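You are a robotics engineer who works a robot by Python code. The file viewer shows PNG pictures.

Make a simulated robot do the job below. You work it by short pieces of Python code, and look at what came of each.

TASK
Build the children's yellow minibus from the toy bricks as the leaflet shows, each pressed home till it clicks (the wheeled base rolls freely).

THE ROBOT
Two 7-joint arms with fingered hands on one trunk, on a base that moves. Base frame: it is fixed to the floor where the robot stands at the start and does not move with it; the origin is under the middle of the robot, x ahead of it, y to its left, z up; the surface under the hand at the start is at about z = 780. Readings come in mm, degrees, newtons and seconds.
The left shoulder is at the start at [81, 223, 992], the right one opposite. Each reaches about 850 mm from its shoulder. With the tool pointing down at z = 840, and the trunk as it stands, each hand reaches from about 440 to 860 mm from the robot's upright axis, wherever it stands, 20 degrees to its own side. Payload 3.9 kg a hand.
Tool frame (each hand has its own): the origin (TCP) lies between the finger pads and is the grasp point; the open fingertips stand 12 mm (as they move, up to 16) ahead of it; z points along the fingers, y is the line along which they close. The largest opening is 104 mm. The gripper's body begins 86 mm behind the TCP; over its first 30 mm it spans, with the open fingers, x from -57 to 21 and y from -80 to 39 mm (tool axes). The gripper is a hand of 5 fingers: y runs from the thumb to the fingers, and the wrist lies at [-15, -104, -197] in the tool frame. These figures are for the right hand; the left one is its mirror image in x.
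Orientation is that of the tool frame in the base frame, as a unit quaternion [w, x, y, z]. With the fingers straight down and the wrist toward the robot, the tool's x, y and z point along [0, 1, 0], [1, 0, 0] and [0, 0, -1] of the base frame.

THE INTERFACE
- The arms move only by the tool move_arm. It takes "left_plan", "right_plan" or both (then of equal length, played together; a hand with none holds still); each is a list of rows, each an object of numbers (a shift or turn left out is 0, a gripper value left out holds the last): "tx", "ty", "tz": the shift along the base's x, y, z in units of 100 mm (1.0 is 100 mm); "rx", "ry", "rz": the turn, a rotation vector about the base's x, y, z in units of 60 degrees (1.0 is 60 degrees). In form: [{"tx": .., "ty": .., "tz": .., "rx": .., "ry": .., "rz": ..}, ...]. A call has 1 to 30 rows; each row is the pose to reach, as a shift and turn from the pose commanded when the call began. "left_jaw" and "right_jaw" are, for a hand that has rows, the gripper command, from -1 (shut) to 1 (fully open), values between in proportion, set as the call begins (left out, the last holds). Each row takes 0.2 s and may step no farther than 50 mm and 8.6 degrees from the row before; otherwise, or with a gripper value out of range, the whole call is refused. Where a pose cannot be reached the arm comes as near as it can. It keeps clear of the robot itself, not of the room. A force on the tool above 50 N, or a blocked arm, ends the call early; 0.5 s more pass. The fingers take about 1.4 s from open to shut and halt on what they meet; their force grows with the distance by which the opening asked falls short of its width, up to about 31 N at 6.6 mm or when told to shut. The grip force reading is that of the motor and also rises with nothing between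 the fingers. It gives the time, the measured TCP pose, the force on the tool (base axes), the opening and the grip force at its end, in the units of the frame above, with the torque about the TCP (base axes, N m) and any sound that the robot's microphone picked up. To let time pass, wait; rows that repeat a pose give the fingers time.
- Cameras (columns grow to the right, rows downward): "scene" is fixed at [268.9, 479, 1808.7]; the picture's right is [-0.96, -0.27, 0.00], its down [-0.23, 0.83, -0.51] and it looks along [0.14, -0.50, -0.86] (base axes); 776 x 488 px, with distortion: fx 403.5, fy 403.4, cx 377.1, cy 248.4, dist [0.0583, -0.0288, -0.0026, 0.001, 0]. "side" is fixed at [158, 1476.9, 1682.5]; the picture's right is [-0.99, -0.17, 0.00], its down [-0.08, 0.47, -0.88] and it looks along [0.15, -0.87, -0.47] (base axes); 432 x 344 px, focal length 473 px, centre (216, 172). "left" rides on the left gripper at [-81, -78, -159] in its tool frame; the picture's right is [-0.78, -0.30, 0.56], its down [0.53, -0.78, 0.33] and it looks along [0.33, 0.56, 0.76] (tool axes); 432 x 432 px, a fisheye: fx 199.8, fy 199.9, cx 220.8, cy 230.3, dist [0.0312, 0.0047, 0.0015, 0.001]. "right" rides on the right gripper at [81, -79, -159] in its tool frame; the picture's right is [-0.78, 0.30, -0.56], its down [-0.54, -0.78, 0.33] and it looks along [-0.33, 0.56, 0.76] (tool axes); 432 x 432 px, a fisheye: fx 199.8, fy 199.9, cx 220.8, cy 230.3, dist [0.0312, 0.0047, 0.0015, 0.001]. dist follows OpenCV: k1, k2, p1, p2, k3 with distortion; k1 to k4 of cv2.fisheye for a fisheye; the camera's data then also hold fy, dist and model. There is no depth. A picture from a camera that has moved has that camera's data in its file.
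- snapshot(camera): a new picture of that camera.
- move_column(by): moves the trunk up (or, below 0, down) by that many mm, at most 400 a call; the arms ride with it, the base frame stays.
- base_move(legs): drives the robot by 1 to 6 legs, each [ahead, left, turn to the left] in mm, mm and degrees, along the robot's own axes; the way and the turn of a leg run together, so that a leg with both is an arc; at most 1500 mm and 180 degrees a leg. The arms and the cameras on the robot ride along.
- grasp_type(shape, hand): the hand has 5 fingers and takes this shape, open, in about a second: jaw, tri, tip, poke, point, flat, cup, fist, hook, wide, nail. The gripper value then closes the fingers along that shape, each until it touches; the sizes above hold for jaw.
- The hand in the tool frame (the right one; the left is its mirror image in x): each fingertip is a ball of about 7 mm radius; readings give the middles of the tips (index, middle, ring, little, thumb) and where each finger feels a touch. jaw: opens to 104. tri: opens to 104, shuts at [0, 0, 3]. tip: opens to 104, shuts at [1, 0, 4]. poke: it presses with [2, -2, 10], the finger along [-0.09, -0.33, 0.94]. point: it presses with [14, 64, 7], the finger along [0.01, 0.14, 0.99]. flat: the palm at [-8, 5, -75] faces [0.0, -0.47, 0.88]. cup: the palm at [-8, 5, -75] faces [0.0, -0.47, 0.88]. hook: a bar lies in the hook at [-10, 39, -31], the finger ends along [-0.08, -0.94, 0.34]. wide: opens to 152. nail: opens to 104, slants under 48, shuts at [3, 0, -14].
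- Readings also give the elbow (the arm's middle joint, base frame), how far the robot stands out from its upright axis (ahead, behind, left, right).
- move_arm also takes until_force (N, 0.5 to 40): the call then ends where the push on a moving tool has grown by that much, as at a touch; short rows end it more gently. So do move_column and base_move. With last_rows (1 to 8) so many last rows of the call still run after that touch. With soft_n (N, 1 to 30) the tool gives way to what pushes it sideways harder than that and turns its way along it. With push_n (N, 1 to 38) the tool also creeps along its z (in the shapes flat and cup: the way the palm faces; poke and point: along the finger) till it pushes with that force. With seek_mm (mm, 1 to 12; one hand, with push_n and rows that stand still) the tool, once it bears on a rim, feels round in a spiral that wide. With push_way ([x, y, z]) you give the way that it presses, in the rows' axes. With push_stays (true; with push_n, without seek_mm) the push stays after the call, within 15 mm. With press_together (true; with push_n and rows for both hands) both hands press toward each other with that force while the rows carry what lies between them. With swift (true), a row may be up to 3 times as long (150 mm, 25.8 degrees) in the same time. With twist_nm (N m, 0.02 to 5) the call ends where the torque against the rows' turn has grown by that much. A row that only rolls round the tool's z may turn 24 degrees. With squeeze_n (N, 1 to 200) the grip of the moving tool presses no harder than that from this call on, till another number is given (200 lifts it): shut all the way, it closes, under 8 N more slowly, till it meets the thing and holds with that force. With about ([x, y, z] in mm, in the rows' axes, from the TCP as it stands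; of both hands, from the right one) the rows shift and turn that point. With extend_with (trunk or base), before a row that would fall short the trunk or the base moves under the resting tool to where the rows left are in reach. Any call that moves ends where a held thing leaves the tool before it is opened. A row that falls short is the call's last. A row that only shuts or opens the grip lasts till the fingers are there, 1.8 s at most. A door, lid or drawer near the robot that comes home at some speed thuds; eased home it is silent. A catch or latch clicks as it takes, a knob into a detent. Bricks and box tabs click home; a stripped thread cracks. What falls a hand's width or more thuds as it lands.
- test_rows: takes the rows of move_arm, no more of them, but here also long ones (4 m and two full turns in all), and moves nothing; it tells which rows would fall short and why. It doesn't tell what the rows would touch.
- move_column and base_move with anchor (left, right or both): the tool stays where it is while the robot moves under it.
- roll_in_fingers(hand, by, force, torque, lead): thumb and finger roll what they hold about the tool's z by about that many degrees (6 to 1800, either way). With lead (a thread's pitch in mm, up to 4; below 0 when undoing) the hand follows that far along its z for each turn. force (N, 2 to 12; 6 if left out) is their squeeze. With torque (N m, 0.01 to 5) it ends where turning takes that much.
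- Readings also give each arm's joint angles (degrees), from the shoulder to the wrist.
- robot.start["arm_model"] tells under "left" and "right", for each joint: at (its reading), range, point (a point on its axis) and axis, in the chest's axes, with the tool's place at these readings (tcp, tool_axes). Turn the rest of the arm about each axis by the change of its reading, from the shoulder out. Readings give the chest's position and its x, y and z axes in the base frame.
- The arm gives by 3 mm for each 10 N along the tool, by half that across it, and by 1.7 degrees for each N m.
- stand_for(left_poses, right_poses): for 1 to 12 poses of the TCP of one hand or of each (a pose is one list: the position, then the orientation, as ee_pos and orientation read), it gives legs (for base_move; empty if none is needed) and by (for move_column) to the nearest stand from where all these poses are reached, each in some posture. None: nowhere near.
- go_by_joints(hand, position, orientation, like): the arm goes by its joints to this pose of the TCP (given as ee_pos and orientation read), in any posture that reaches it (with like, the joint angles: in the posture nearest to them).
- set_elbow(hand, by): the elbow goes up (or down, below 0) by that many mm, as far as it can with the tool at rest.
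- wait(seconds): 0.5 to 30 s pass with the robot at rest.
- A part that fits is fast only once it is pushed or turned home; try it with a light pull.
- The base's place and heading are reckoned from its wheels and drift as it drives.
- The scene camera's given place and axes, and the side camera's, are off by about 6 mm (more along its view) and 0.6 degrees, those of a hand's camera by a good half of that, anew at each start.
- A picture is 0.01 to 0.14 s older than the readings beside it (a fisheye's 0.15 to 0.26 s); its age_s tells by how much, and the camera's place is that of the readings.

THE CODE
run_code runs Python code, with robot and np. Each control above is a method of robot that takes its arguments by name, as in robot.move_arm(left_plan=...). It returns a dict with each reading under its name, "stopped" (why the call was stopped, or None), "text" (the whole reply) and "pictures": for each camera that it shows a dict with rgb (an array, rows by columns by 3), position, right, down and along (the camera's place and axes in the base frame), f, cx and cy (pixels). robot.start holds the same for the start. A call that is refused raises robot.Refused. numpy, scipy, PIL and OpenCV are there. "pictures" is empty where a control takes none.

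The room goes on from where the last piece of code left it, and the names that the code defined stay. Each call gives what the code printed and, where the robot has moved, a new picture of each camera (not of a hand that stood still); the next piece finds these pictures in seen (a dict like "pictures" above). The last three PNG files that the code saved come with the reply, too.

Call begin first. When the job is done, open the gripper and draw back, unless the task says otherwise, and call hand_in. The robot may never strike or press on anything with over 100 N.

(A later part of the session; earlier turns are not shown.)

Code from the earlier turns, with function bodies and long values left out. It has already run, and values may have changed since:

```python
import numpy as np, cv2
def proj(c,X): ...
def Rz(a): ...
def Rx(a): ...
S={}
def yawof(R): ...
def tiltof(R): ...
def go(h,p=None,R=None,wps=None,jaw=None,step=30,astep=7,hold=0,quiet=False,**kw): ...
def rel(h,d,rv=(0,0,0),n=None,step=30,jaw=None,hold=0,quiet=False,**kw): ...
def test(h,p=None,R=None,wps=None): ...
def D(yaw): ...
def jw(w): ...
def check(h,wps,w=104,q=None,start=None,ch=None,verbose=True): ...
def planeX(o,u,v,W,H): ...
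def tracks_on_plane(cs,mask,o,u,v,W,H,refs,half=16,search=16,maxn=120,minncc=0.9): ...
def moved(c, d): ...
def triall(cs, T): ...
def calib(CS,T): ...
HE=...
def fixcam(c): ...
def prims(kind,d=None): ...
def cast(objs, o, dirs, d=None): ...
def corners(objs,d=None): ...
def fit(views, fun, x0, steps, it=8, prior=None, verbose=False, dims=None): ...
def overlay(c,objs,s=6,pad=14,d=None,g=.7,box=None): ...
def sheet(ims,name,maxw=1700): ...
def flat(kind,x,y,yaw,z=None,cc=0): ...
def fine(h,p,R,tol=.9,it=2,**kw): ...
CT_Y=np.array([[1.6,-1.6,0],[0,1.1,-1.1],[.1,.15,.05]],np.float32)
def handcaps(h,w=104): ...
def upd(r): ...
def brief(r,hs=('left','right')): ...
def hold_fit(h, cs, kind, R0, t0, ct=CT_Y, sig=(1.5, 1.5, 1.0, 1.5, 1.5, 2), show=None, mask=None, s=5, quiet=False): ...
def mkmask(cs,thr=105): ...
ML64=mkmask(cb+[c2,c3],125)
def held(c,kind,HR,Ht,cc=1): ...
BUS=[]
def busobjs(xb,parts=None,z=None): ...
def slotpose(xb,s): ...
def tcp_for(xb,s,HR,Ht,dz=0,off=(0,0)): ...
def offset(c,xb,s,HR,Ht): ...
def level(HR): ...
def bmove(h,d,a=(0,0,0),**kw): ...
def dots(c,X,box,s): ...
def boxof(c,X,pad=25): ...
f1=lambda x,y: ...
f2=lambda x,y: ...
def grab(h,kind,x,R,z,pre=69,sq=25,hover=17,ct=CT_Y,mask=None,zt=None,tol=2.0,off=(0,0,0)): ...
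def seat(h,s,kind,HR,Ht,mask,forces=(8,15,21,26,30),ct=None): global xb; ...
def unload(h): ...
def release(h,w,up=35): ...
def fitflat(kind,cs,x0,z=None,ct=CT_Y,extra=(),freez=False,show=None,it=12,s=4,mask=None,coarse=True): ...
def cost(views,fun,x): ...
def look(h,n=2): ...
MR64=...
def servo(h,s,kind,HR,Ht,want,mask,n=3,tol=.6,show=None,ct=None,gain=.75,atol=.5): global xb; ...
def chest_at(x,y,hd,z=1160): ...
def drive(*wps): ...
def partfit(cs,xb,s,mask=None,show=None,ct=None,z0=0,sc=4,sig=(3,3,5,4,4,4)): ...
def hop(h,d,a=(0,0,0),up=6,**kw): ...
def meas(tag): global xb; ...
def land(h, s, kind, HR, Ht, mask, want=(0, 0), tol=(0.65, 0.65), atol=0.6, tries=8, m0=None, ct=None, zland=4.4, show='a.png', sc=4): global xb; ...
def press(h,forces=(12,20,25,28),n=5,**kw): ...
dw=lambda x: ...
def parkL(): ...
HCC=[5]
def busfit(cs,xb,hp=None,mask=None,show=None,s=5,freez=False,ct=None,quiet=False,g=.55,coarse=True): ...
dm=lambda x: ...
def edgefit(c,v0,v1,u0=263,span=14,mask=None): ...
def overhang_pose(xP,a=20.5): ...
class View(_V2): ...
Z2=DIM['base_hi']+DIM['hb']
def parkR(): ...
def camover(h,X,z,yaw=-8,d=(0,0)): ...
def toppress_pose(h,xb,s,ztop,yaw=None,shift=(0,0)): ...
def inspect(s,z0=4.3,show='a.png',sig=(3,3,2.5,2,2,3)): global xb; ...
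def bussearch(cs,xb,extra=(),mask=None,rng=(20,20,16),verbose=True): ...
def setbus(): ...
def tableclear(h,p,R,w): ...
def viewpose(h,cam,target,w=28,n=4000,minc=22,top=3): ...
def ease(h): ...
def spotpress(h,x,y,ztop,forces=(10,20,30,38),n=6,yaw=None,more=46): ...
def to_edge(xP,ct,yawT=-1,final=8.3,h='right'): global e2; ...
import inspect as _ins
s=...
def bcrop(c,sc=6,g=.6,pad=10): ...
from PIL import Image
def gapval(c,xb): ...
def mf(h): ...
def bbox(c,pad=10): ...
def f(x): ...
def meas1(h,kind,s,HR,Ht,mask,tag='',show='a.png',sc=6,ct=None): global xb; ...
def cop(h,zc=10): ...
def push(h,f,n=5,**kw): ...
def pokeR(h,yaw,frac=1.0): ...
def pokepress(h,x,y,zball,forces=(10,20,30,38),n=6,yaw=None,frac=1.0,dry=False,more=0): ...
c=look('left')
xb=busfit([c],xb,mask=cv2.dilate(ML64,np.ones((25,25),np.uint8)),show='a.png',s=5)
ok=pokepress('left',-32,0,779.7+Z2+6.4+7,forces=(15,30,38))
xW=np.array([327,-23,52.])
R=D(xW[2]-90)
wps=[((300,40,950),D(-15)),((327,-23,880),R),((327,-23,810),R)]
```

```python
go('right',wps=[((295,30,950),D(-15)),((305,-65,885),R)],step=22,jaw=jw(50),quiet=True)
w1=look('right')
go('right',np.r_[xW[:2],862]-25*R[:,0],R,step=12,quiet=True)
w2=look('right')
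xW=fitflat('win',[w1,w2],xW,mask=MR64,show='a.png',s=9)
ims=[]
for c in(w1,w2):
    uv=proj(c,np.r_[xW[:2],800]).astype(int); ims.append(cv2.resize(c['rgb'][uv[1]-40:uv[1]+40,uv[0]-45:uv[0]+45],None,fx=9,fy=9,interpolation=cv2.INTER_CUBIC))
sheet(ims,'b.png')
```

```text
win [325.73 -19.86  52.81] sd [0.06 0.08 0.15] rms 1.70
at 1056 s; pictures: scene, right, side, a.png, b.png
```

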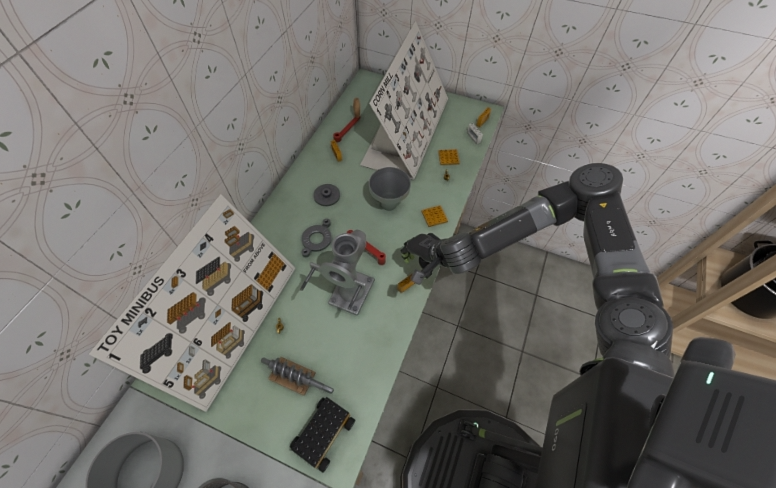

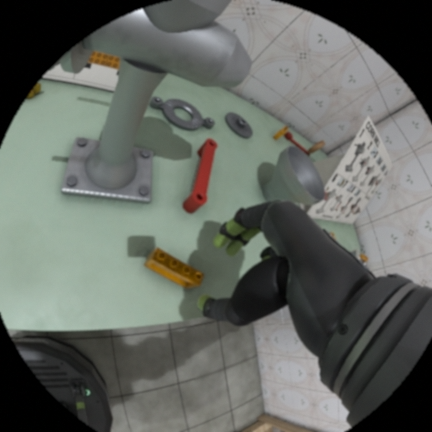

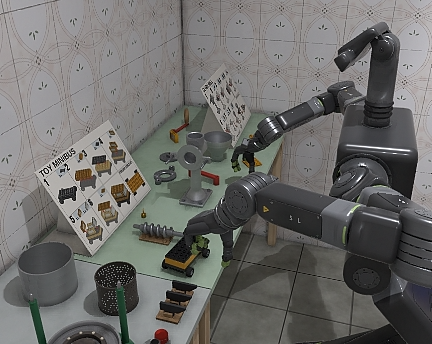

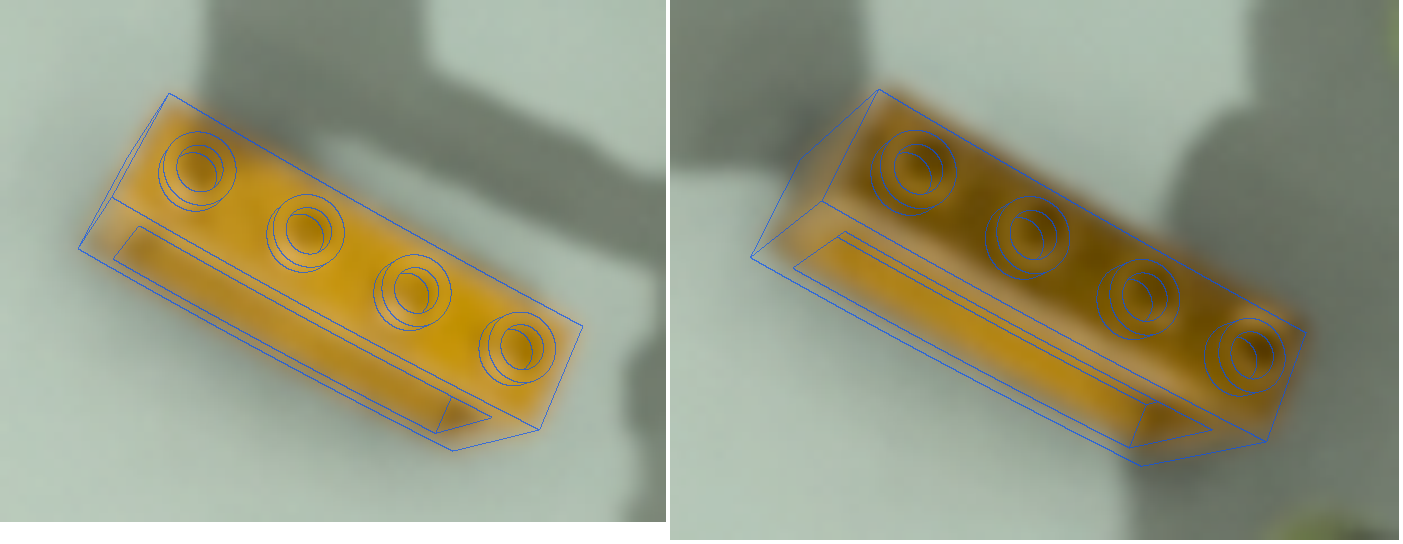

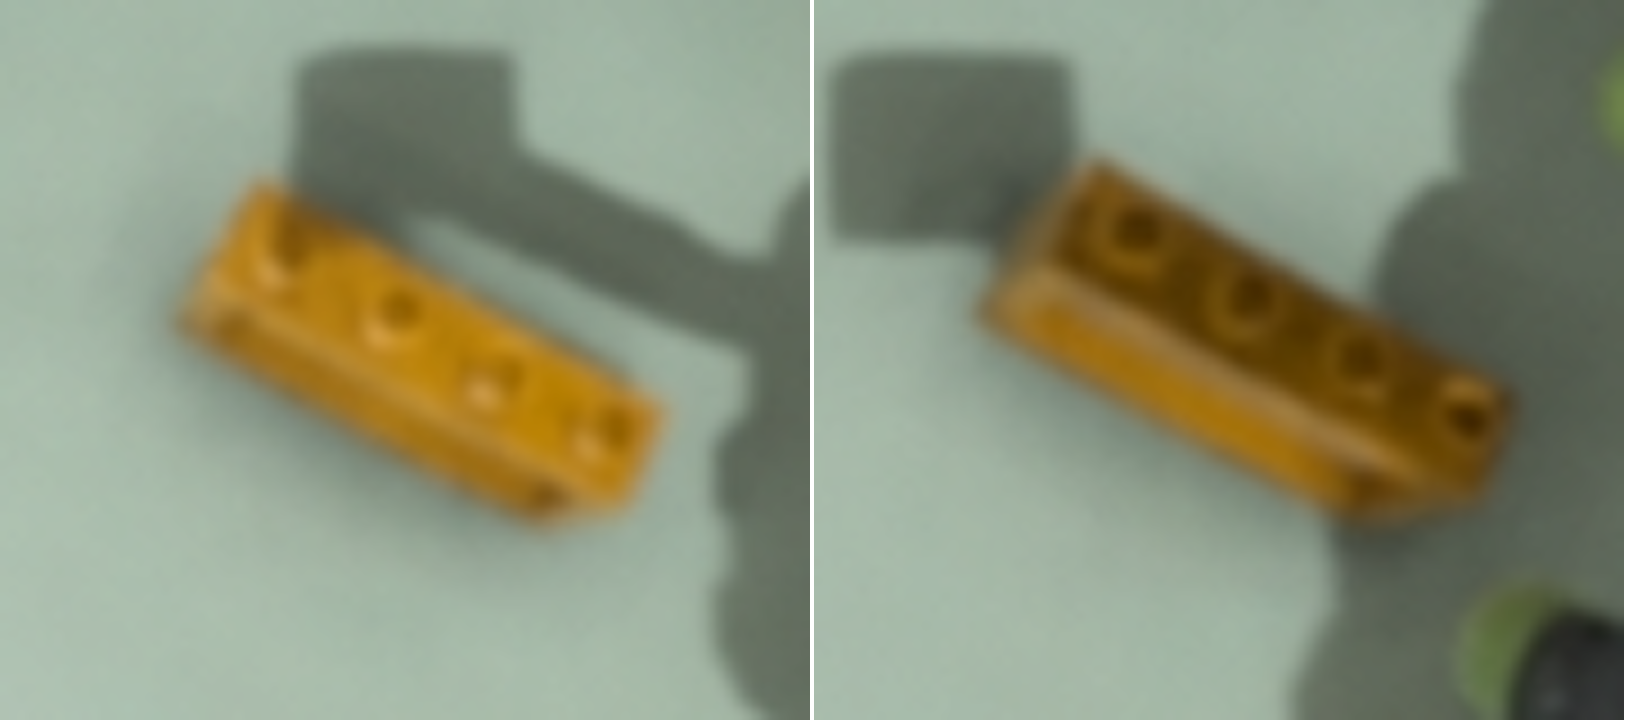

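```python
R=D(xW[2]-90); tx,ty=R[:,0],R[:,1]
Rv=R@Rx(-35); print(Rv[:,2],ty)
cam=np.r_[xW[:2],925]+5*tx-135*ty; pv=cam-Rv@HE['right'][0]
wps=[(pv+[0,0,30],R@Rx(-17)),(pv,Rv)]
check('right',wps,w=50); t=test('right',wps=wps); print(t)
if 'every row' in t:
    go('right',wps=wps,step=12,astep=5,until_force=4); w3=look('right')
    xW=fitflat('win',[w1,w2,w3],xW,mask=MR64)
    uv=proj(w3,np.r_[xW[:2],800]).astype(int); c=w3
    sheet([overlay(w3,[flat('win',*xW,779.7)],s=10,pad=8),cv2.resize(c['rgb'][uv[1]-42:uv[1]+42,uv[0]-48:uv[0]+48],None,fx=10,fy=10,interpolation=cv2.INTER_CUBIC)],'a.png',maxw=2000)
```

```text
[ 0.46 -0.35 -0.82] [ 0.8 -0.6  0. ]
to [294.18 -94.51 867.39] err 0 q [59, 86, -87, 127, 9, -65, 101] el [-71, -165, 1148] [('bar', ('idx', 90)), ('mill', ('idx', 133)), ('hopper', ('mid', 139))]
to [294.18 -94.51 837.39] err 0 q [48, 79, -94, 124, -25, -77, 121] el [-49, -160, 1114] [('bar', ('idx', 81)), ('mill', ('idx', 136)), ('hopper', ('mid', 146))]
every row is in reach
right fingertips at the last pose, as now bent (base frame): [[323.0, -105.0, 852.0], [312.0, -120.0, 852.0], [250.0, -92.0, 879.0], [239.0, -99.0, 884.0], [275.0, -80.0, 816.0]]
R [294.  -94.8 836.4] yaw -36.9 tilt 35.2 F [0.1, 0.3, 1.0] T [0.04, -0.04, 0.0] w 49.7 gf 0.0 q [46, 80, -93, 124, -25, -77, 120] el [-48, -156, 1114] 
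win [324.96 -20.76  52.85] sd [0.03 0.04 0.1 ] rms 1.67
at 1060 s; pictures: scene, right, side, a.png
```

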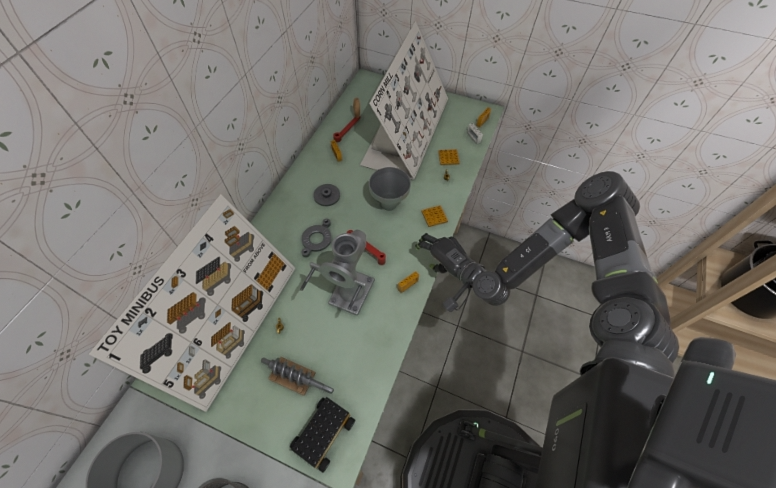

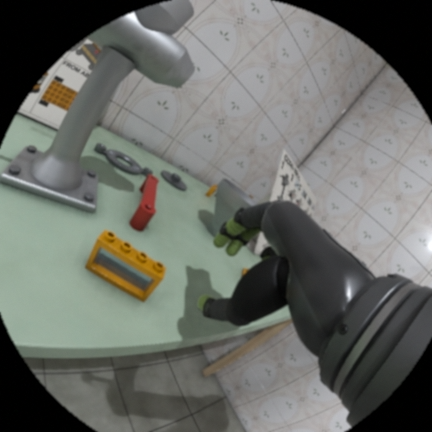

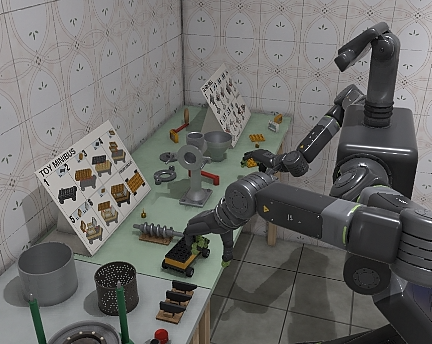

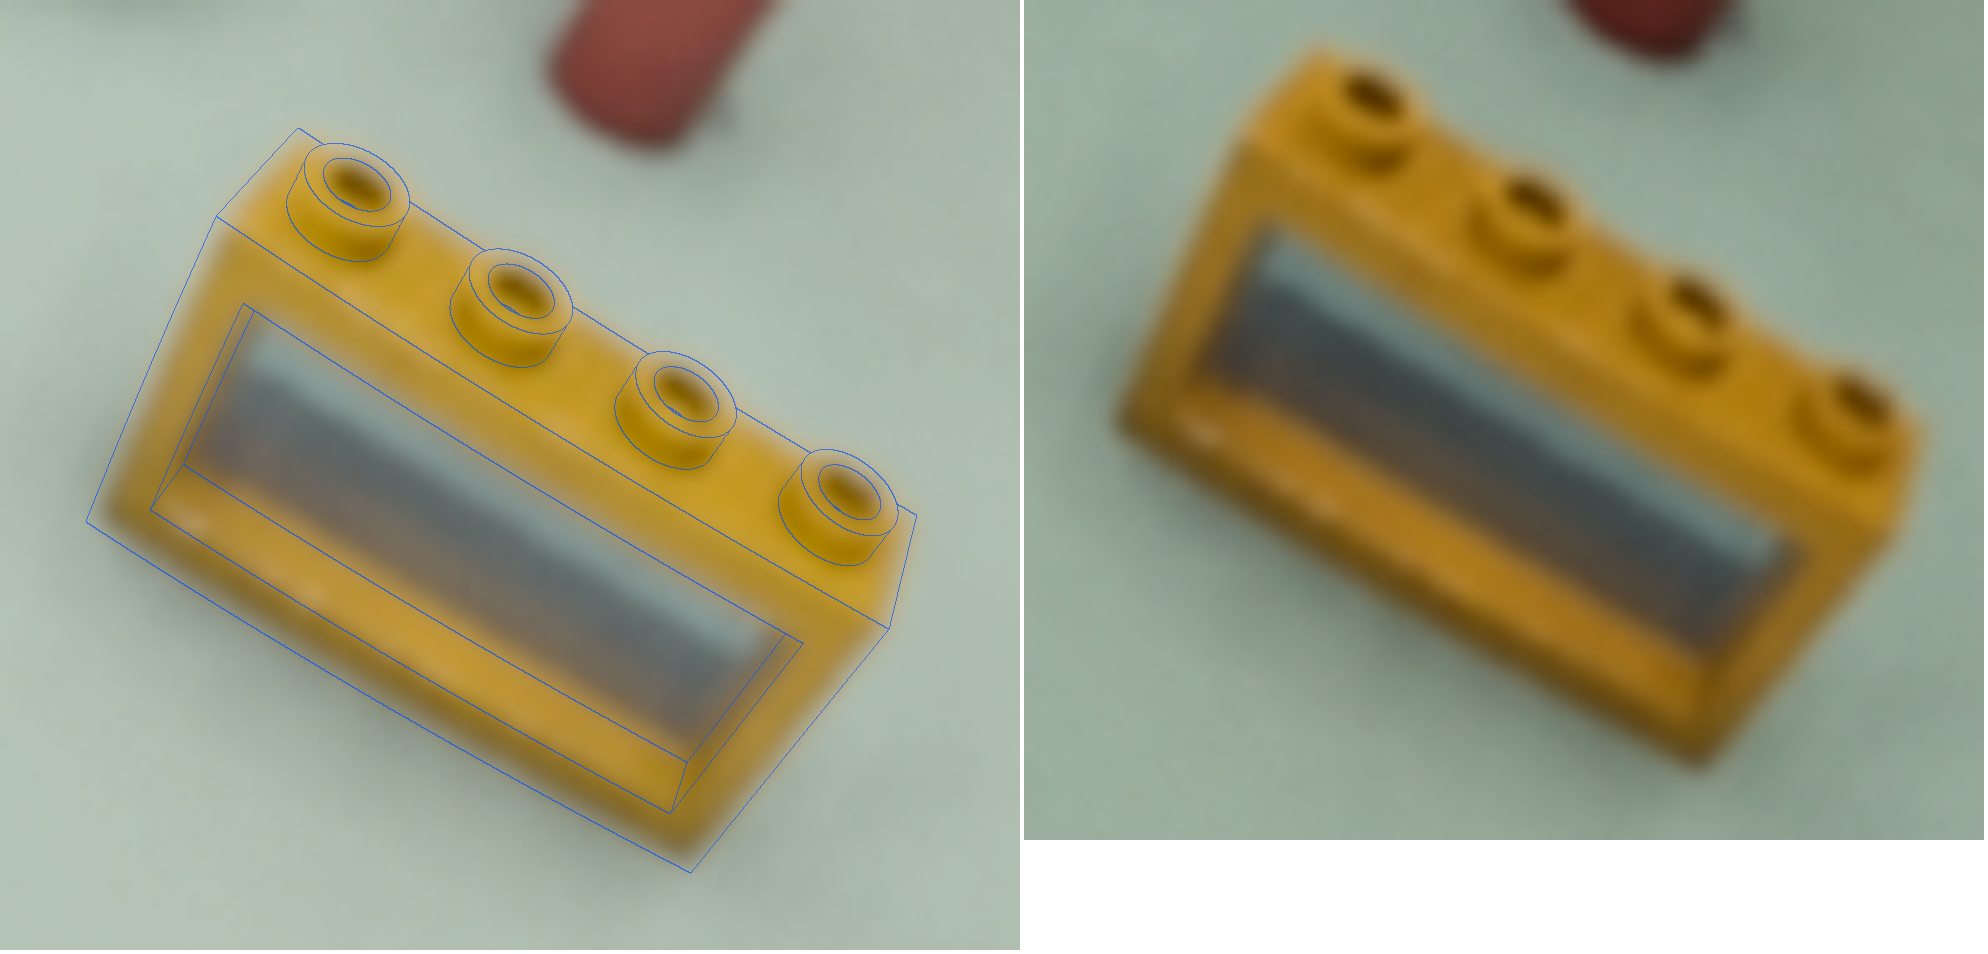

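```python
Z3=Z2+6.4
Rg=D(xW[2]); pg=np.r_[xW[:2],802.7]+Rg@np.array([0,1.8,0])
wps=[((285,-90,900),D(-20)),((290,-50,900),D(30)),(pg+[0,0,75],Rg),(pg,Rg)]
check('right',wps,w=80); print(test('right',wps=wps))
HRw=np.array([[0,1,0],[1,0,0],[0,0,-1.]]); Htw=np.array([0,-1.8,23])
for sy in(-24,24):
    sW=('win',1,0,sy,0,Z3); pT,RT=tcp_for(xb,sW,HRw,Htw); print(pT,yawof(RT))
    wps2=wps+[(pg+[0,0,110],Rg),((300,140,930),D(60)),((370,300,930),RT),(pT+[0,0,50],RT),(pT,RT)]
    check('right',wps2[4:],w=64); print(test('right',wps=wps2[2:3]+wps2[5:]))
```

```text
to [285. -90. 900.] err 0 q [63, 92, -76, 121, 51, -52, 57] el [-97, -164, 1170] [('bar', ('idx', 83)), ('mill', ('idx', 114)), ('hopper', ('mid', 131))]
to [290. -50. 900.] err 0 q [63, 89, -74, 110, 100, -43, -24] el [-84, -165, 1164] [('mill', ('mid', 79)), ('bar', ('idx', 96)), ('hopper', ('lit', 150))]
to [326.05 -19.32 877.7 ] err 0 q [63, 76, -73, 98, 110, -54, -51] el [-19, -160, 1129] [('mill', ('palm', 40)), ('bar', ('mid', 104)), ('hopper', ('wrist', 178))]
to [326.05 -19.32 802.7 ] err 0 q [56, 72, -75, 92, 111, -46, -59] el [-6, -154, 1105] [('mill', ('mid', 53)), ('bar', ('lit', 61)), ('hopper', ('wrist', 149))]
every row is in reach
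right fingertips at the last pose, as now bent (base frame): [[339.0, 11.0, 799.0], [353.0, 0.0, 799.0], [343.0, -41.0, 859.0], [352.0, -49.0, 865.0], [307.0, -46.0, 800.0]]
[448.93 396.84 859.5 ] 72.26168885159268
to [326.05 -19.32 912.7 ] err 0 q [63, 77, -67, 99, 110, -59, -48] el [-23, -161, 1134] [('mill', ('lit', 38)), ('bar', ('idx', 73)), ('hopper', ('mid', 145))]
to [300. 140. 930.] err 0 q [67, 68, -69, 121, 93, -57, -20] el [26, -149, 1117] [('mill', ('lit', 36)), ('bar', ('thumb', 150)), ('auger', ('mid', 189))]
to [370. 300. 930.] err 0 q [74, 36, -74, 104, 86, -63, -16] el [176, -47, 1087] [('mill', ('lit', 51)), ('bus', ('mid', 71)), ('auger', ('mid', 107))]
to [448.93 396.84 909.5 ] err 0 q [76, 14, -76, 78, 85, -61, -21] el [237, 61, 1082] [('bus', ('idx', 50)), ('auger', ('thumb', 88)), ('mill', ('wrist', 99))]
to [448.93 396.84 859.5 ] err 0 q [71, 13, -78, 76, 83, -57, -24] el [231, 66, 1058] [('bus', ('idx', 0)), ('auger', ('thumb', 52)), ('mill', ('fore', 69))]
every row is in reach
right fingertips at the last pose, as now bent (base frame): [[451.0, 429.0, 856.0], [468.0, 424.0, 856.0], [472.0, 382.0, 916.0], [483.0, 377.0, 922.0], [440.0, 365.0, 857.0]]
[403.21 411.47 859.5 ] 72.26168885159268
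to [326.05 -19.32 912.7 ] err 0 q [63, 77, -67, 99, 110, -59, -48] el [-23, -161, 1134] [('mill', ('lit', 38)), ('bar', ('idx', 73)), ('hopper', ('mid', 145))]
to [300. 140. 930.] err 0 q [67, 68, -69, 121, 93, -57, -20] el [26, -149, 1117] [('mill', ('lit', 36)), ('bar', ('thumb', 150)), ('auger', ('mid', 189))]
to [370. 300. 930.] err 0 q [74, 36, -74, 104, 86, -63, -16] el [176, -47, 1087] [('mill', ('lit', 51)), ('bus', ('mid', 71)), ('auger', ('mid', 107))]
to [403.21 411.47 909.5 ] err 0 q [75, 16, -78, 90, 79, -60, -11] el [231, 48, 1077] [('bus', ('mid', 50)), ('other', ('idx', 98)), ('auger', ('thumb', 103))]
to [403.21 411.47 859.5 ] err 0 q [70, 16, -80, 87, 77, -56, -13] el [224, 51, 1053] [('bus', ('mid', 0)), ('auger', ('thumb', 73)), ('other', ('idx', 82))]
every row is in reach
right fingertips at the last pose, as now bent (base frame): [[405.0, 444.0, 856.0], [422.0, 439.0, 856.0], [426.0, 397.0, 916.0], [437.0, 392.0, 922.0], [394.0, 379.0, 857.0]]
at 1060 s; pictures: scene, side
```

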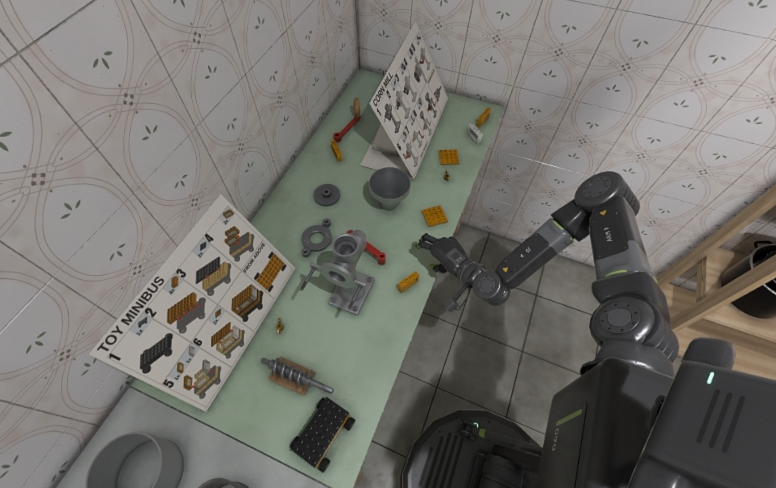

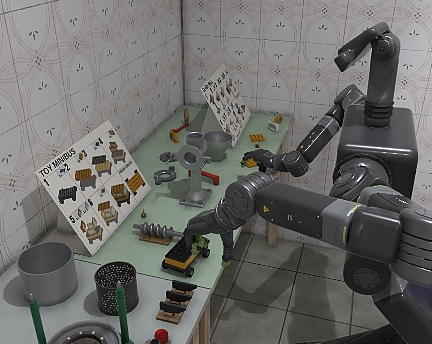

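```python
wps=[((285,-90,890),D(-25)@Rx(-10)),((270,-60,890),D(25)),(pg+[-15,-5,60],Rg),(pg+[0,0,48],Rg)]
go('right',wps=wps,step=15,astep=7,jaw=jw(82))
w4=look('right'); xW=fitflat('win',[w4],xW,mask=MR64,show='a.png',s=8)
Rg=D(xW[2]); pg=np.r_[xW[:2],802.7]+Rg@np.array([0,1.8,0])
go('right',pg+[0,0,32],Rg,step=5,until_force=3,quiet=True); fine('right',pg+[0,0,32],Rg,step=4,it=1)
r=go('right',pg,Rg,step=4,until_force=2)
w5=look('right'); xW5=fitflat('win',[w5],xW,mask=MR64,show='b.png',s=8,coarse=False)
print('in tool',w5['R'].T@(np.r_[xW5[:2],779.7]-w5['tcp']),xW5[2]-yawof(w5['R']))
```

```text
R [328.  -19.2 849.3] yaw 53.0 tilt 0.1 F [0.4, 0.4, -0.1] T [0.01, -0.01, 0.01] w 83.2 gf 0.0 q [61, 75, -74, 96, 111, -51, -54] el [-14, -160, 1121] 
win [327.12 -21.84  52.64] sd [0.08 0.07 0.15] rms 1.26
R [327.8 -21.8 805. ] yaw 52.4 tilt 0.4 F [0.0, 0.1, -0.1] T [-0.02, -0.04, 0.0] w 83.2 gf 0.2 q [56, 73, -75, 93, 110, -46, -58] el [-8, -154, 1105] 
win [327.46 -21.49  52.48] sd [0.07 0.07 0.18] rms 1.33
in tool [ 0.1   0.37 24.91] -0.03608109459657527
at 1069 s; pictures: scene, right, side, a.png, b.png
```

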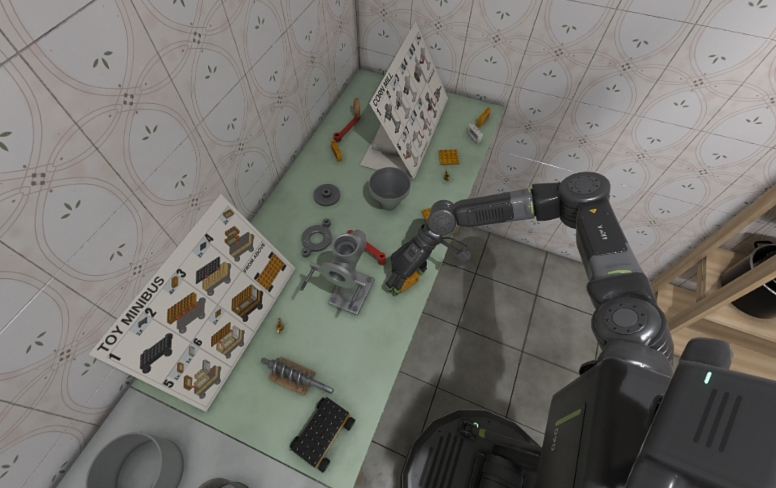

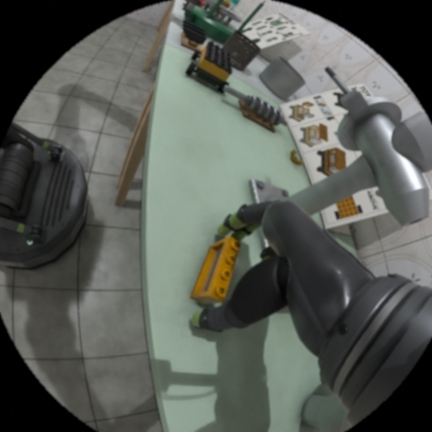

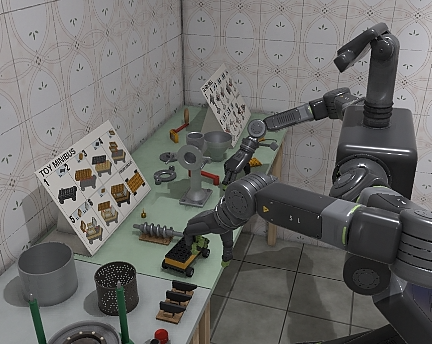

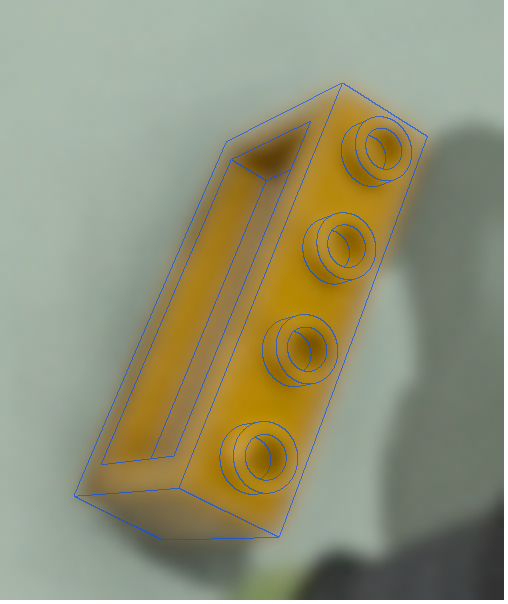

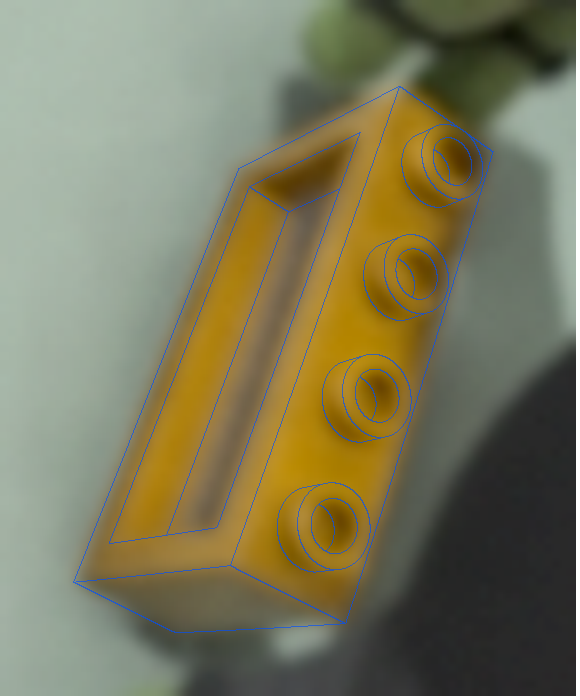

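```python
HCC[0]=5
def closeon(h,pre,sq0=6,sq=18):
    rel(h,(0,0,0),n=1,jaw=jw(pre),quiet=True)
    rel(h,(0,0,0),n=1,jaw=-1,squeeze_n=sq0); rel(h,(0,0,0),n=3,quiet=True)
    rel(h,(0,0,0),n=4,jaw=-1,squeeze_n=sq); print(S[h+'_fingertips'])
closeon('right',71)
w6=look('right')
R0=w5['R'].T@Rz(xW5[2]); HR,Ht=hold_fit('right',[w6],'win',R0,np.array([0.1,-1.5,24.9]),mask=MR64)
r=rel('right',(0,0,12),n=5); r=rel('right',(-20,0,40),n=6)
w7=look('right'); HR,Ht=hold_fit('right',[w7],'win',HR,Ht,mask=MR64,show='a.png',s=9,sig=(1.5,1.5,.7,2,2,2))
```

```text
R [327.9 -22.  805.1] yaw 52.4 tilt 0.4 F [-0.14, -0.04, -0.02] T [0.0, -0.01, -0.01] w 59.5 gf 5.9 q [56, 73, -75, 93, 110, -46, -58] el [-8, -154, 1105] touch [[9.0, 31.2, 4.4], [-6.8, 30.2, 4.0], None, None, [-0.2, -31.6, 3.1]]
R [327.8 -22.  805.1] yaw 52.4 tilt 0.4 F [-0.24, 0.11, 0.06] T [0.02, 0.01, 0.03] w 50.4 gf 18.0 q [56, 73, -75, 93, 110, -46, -58] el [-8, -154, 1105] touch [[10.1, 35.3, 3.6], [-2.2, 31.5, -1.9], None, None, [-1.8, -27.7, 3.2]]
[[10.0, 39.5, 4.3], [-8.6, 25.1, 2.1], [-24.5, -4.0, -65.2], [-37.5, -6.1, -69.3], [-1.3, -33.2, 3.3]]
in hand t [-0.91  0.25 23.13] up [  4.77  -1.54 -57.08] x axis angle 83.46 sd [0.22 0.33 0.44 0.44 0.3  0.29] rms 1.42
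R [327.2 -21.7 815.2] yaw 52.4 tilt 0.4 F [-0.2, 0.7, -0.7] T [0.01, -0.02, 0.01] w 48.9 gf 18.1 q [57, 74, -75, 94, 110, -47, -56] el [-8, -156, 1108] touch [[8.5, 35.3, 4.2], [-3.9, 31.4, -1.5], None, None, [0.1, -28.4, 2.6]]
R [307.6 -20.9 856.7] yaw 52.4 tilt 0.4 F [-0.1, 0.7, 0.2] T [-0.03, 0.0, -0.01] w 48.9 gf 17.9 q [59, 79, -72, 101, 110, -50, -52] el [-33, -163, 1129] touch [[9.0, 35.0, 3.5], [-4.1, 32.0, -1.4], None, None, [-0.3, -28.3, 2.5]]
in hand t [-0.07  2.18 23.77] up [  2.91  -5.61 -56.95] x axis angle 84.22 sd [0.17 0.26 0.37 0.35 0.25 0.23] rms 1.72
at 1077 s; pictures: scene, right, side, a.png
```

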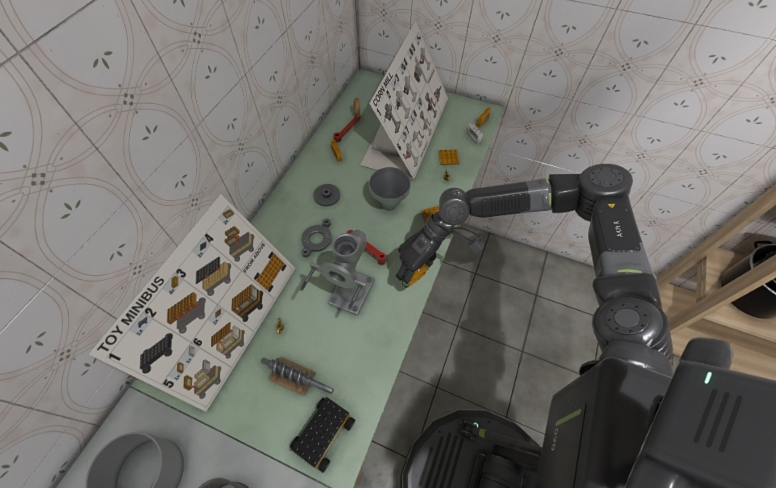

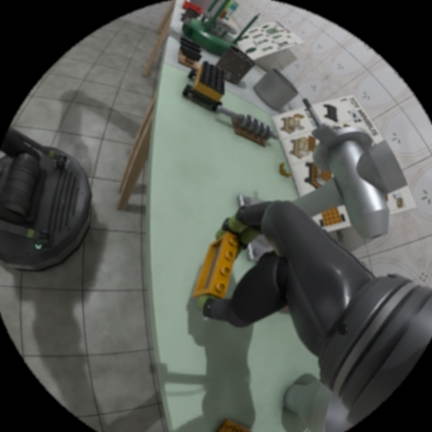

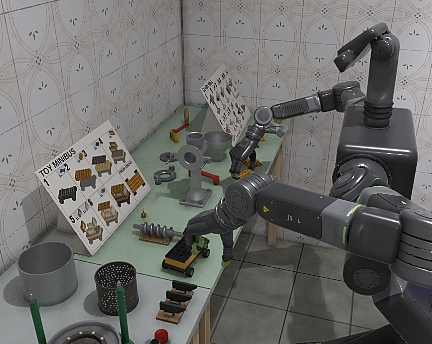

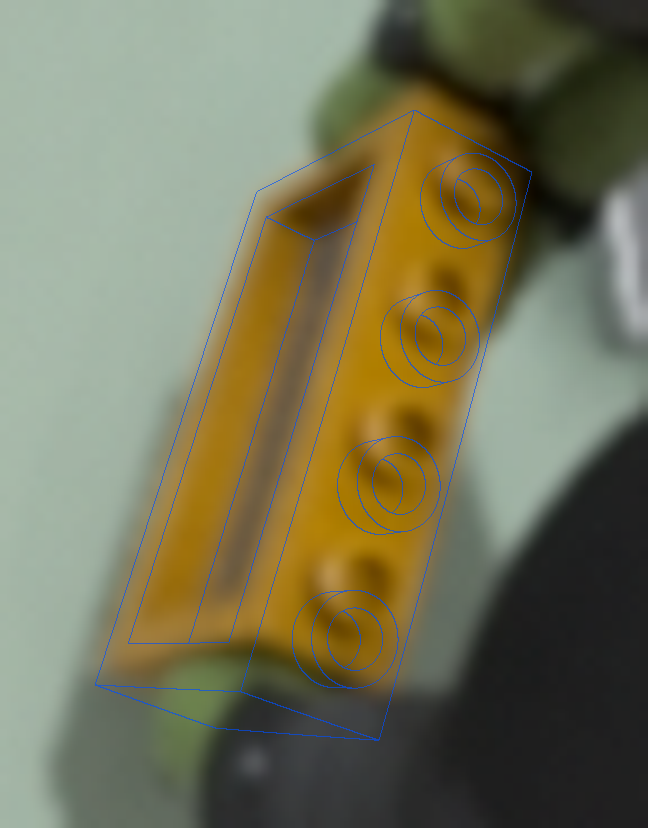

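```python
best=[]
for ty_ in(2,6):
  for ax in(-8,0,8):
    Rl=Rx(ax)@HR
    Rl,t=hold_fit('right',[w7],'win',Rl,np.array([0,ty_,23.]),mask=MR64,sig=(4,4,3,8,8,6),quiet=True)
    V=[View(w7,[held(w7,'win',Rl,t,cc=0)],ct=CT_Y,mask=MR64)]
    print(t,Rl[:,2]*57.3,np.degrees(np.arctan2(Rl[1,0],Rl[0,0])),fit.rms); best.append((fit.rms,Rl,t))
best.sort(key=lambda b:b[0]); HR,Ht=best[0][1:]
HR,Ht=hold_fit('right',[w7],'win',HR,Ht,mask=MR64,show='a.png',s=9,sig=(3,3,2,5,5,4))
```

```text
[-1.41  4.7  27.13] [  0.45 -12.9  -55.83] 80.31407342848246 1.6660738158792776
[-0.52  3.   24.86] [  2.44  -6.12 -56.92] 83.96022128415211 1.716389406460669
[-0.33  2.64 24.18] [  3.91   0.61 -57.16] 87.41312870265966 1.4437938925624254
[-1.47  4.56 27.08] [  1.79  -6.86 -56.86] 83.48616850689113 1.6887741884625298
[-0.32  2.66 24.03] [  4.05   0.56 -57.15] 87.38263412601054 1.460662229996016
[-1.67  6.31 27.78] [  2.48   5.17 -57.01] 89.1900488290955 1.7798084501417721
in hand t [-0.38  2.54 24.09] up [  4.1    0.72 -57.15] x axis angle 87.49 sd [0.16 0.24 0.33 0.25 0.21 0.19] rms 1.45
at 1077 s; pictures: a.png
```

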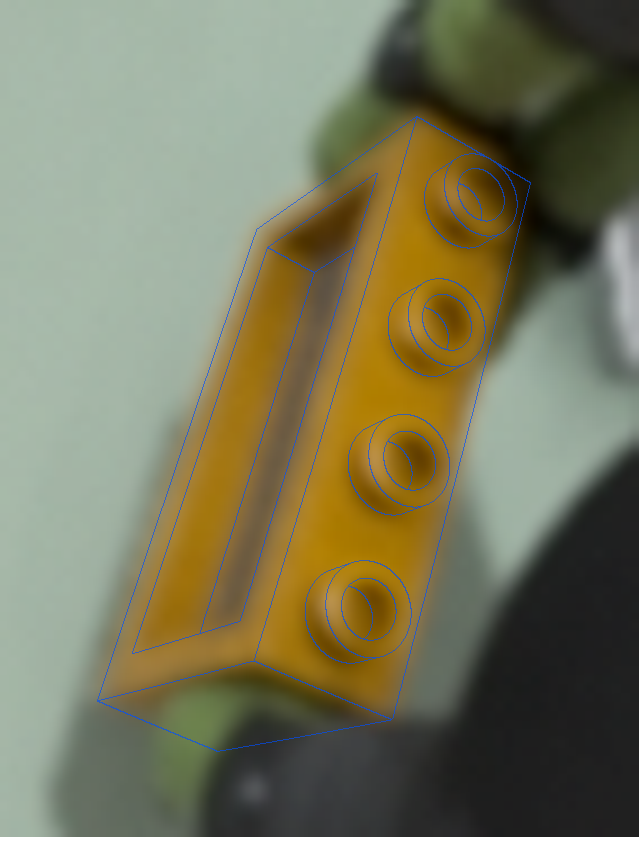

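```python
s=('win',1,0,-24,0,Z3)
pT,RT=tcp_for(xb,s,HR,Ht,dz=30); print(pT,yawof(RT),tiltof(RT))
wps=[((255,0,920),D(58)),((270,150,935),D(65)),((360,330,925),RT),(pT+[0,0,15],RT),(pT,RT)]
check('right',wps,w=60); t=test('right',wps=wps); print(t)
if 'every row' in t:
    go('right',wps=wps[:3],step=20,astep=5); f1_=look('right')
    HR,Ht=hold_fit('right',[f1_],'win',HR,Ht,mask=MR64,sig=(1,1,.7,1.5,1.5,1.5))
    xb=busfit([f1_],xb,hp=('win',HR,Ht),mask=MR64)
    pT,RT=tcp_for(xb,s,HR,Ht,dz=25)
    go('right',wps=[(pT+[0,0,15],RT),(pT,RT)],step=12,astep=5); f2_=look('right')
    HR,Ht=hold_fit('right',[f2_],'win',HR,Ht,mask=MR64,sig=(1,1,.7,1.5,1.5,1.5))
    xb=busfit([f2_],xb,hp=('win',HR,Ht),mask=MR64,show='a.png',s=7); offset(f2_,xb,s,HR,Ht)
```

```text
[448.66 392.   890.52] 69.69334166820299 4.167442445999406
to [255.   0. 920.] err 0 q [62, 89, -69, 113, 114, -56, -52] el [-80, -164, 1162] [('mill', ('lit', 84)), ('bar', ('mid', 138)), ('hopper', ('wrist', 211))]
to [270. 150. 935.] err 0 q [68, 71, -70, 126, 96, -58, -23] el [14, -153, 1124] [('mill', ('lit', 81)), ('bus', ('mid', 198)), ('auger', ('mid', 205))]
to [360. 330. 925.] err 0 q [74, 33, -76, 104, 86, -61, -9] el [187, -33, 1083] [('bus', ('mid', 65)), ('mill', ('lit', 81)), ('auger', ('mid', 115))]
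to [448.66 392.   905.52] err 0 q [75, 15, -76, 77, 88, -61, -21] el [236, 57, 1079] [('bus', ('mid', 46)), ('auger', ('thumb', 86)), ('mill', ('fore', 90))]
to [448.66 392.   890.52] err 0 q [74, 14, -77, 76, 88, -59, -21] el [234, 59, 1072] [('bus', ('mid', 31)), ('auger', ('thumb', 73)), ('mill', ('fore', 80))]
every row is in reach
right fingertips at the last pose, as now bent (base frame): [[453.0, 430.0, 887.0], [466.0, 412.0, 886.0], [475.0, 376.0, 953.0], [486.0, 370.0, 957.0], [437.0, 360.0, 886.0]]
R [358.9 329.5 922.8] yaw 69.4 tilt 3.9 F [0.7, -0.6, -0.3] T [0.0, 0.01, 0.02] w 48.8 gf 18.1 q [74, 33, -76, 105, 85, -61, -8] el [188, -34, 1082] touch [[7.9, 36.3, 3.7], [-4.1, 33.4, -0.5], None, None, [-0.1, -27.2, 3.2]]
in hand t [-1.15  3.35 24.36] up [  4.97   0.46 -57.08] x axis angle 86.82 sd [0.13 0.18 0.24 0.2  0.17 0.15] rms 1.99
bus [426.14 400.36  73.14] sd [0.07 0.11 0.07] rms 2.36
R [450.9 388.6 887.8] yaw 70.2 tilt 5.0 F [-0.1, -0.5, 0.9] T [-0.04, 0.0, 0.03] w 48.7 gf 18.1 q [74, 15, -76, 75, 89, -60, -23] el [235, 56, 1071] touch [[7.9, 35.9, 4.5], [-3.4, 32.3, 1.0], None, None, [-1.3, -26.9, 3.2]]
in hand t [-2.12  3.78 24.51] up [  4.74   0.28 -57.1 ] x axis angle 85.57 sd [0.14 0.19 0.27 0.23 0.19 0.17] rms 1.38
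bus [427.57 401.59  73.05] sd [0.05 0.05 0.04] rms 1.95
offset along,across,up [-2.25 -1.93 26.12] turn [ 0.22 -0.09  1.54]
at 1088 s; pictures: scene, right, side, a.png
```

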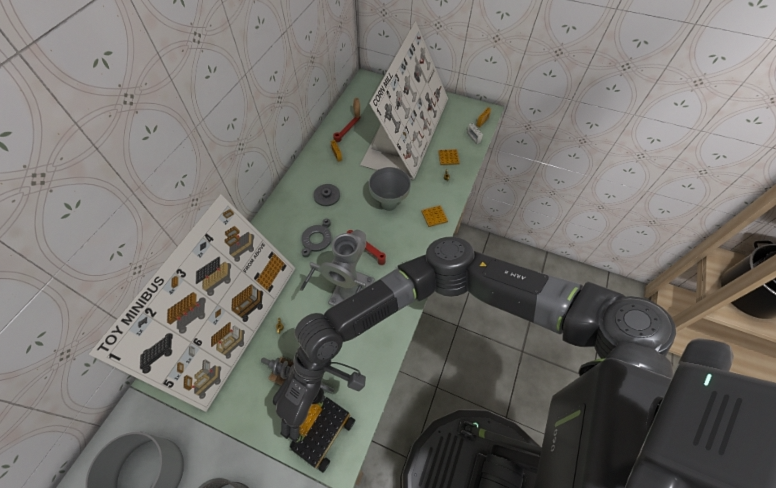

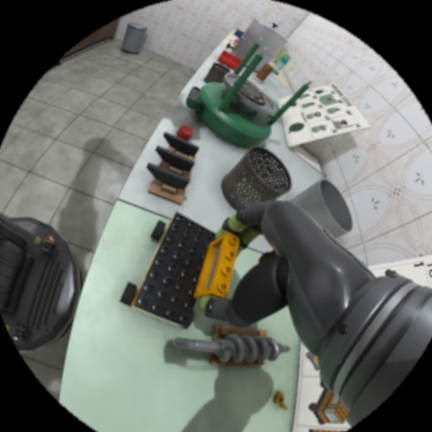

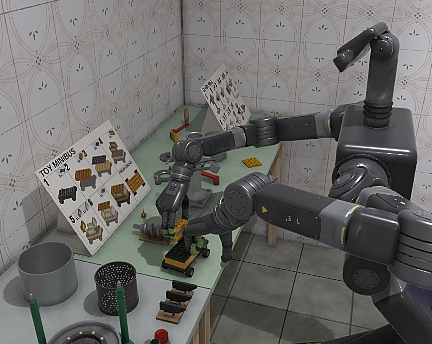

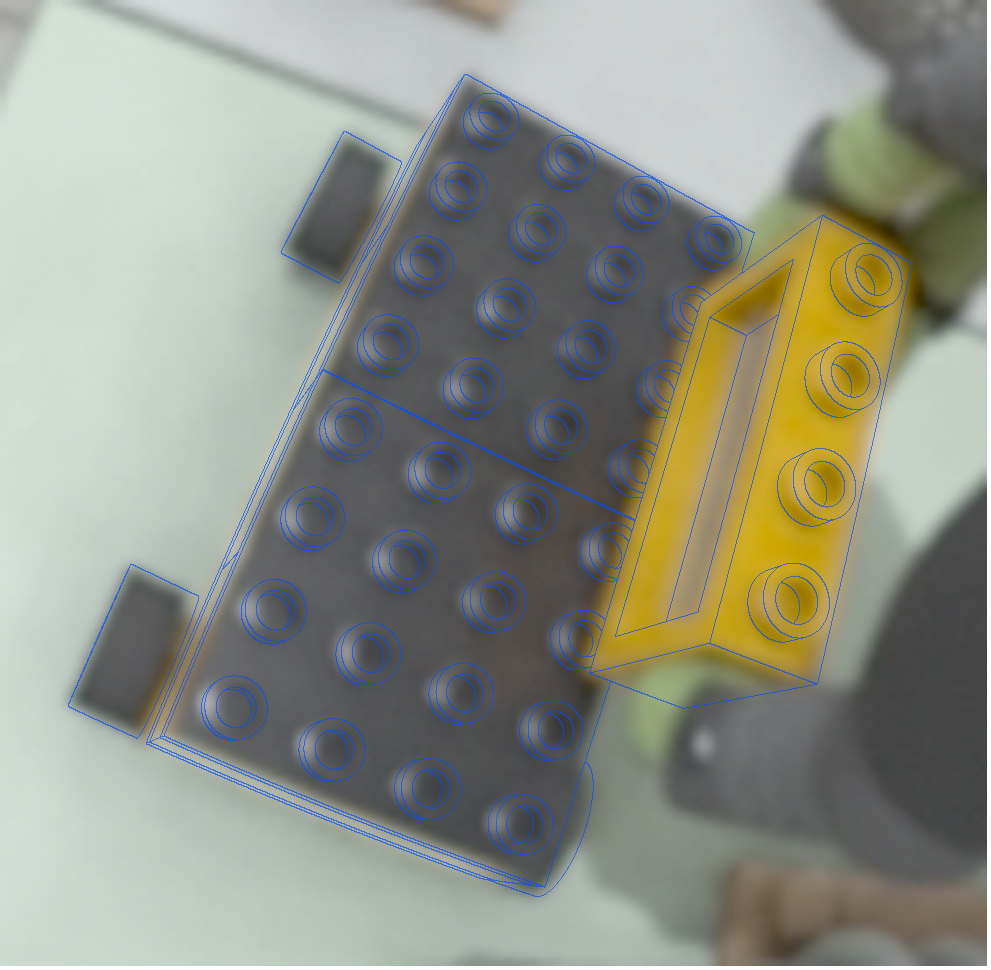

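```python
f3_=look('right')
ims=[]
for c in(w7,f1_,f2_,f3_):
    im=cv2.resize(c['rgb'][222:312,185:255],None,fx=6,fy=6,interpolation=cv2.INTER_CUBIC).copy()
    im=(255*(im/255.)**.7).astype(np.uint8)
    im[::60]=(0,0,255); im[:,::60]=(0,0,255); ims.append(im)
sheet(ims,'a.png')
print(S['right_fingertips'],S['right_grip_width'])
```

```text
[[9.6, 40.0, 4.4], [-9.2, 25.8, 3.3], [-24.5, -4.0, -65.2], [-37.5, -6.1, -69.3], [-0.1, -33.5, 2.4]] 48.8
at 1088 s; pictures: scene, side, a.png
```

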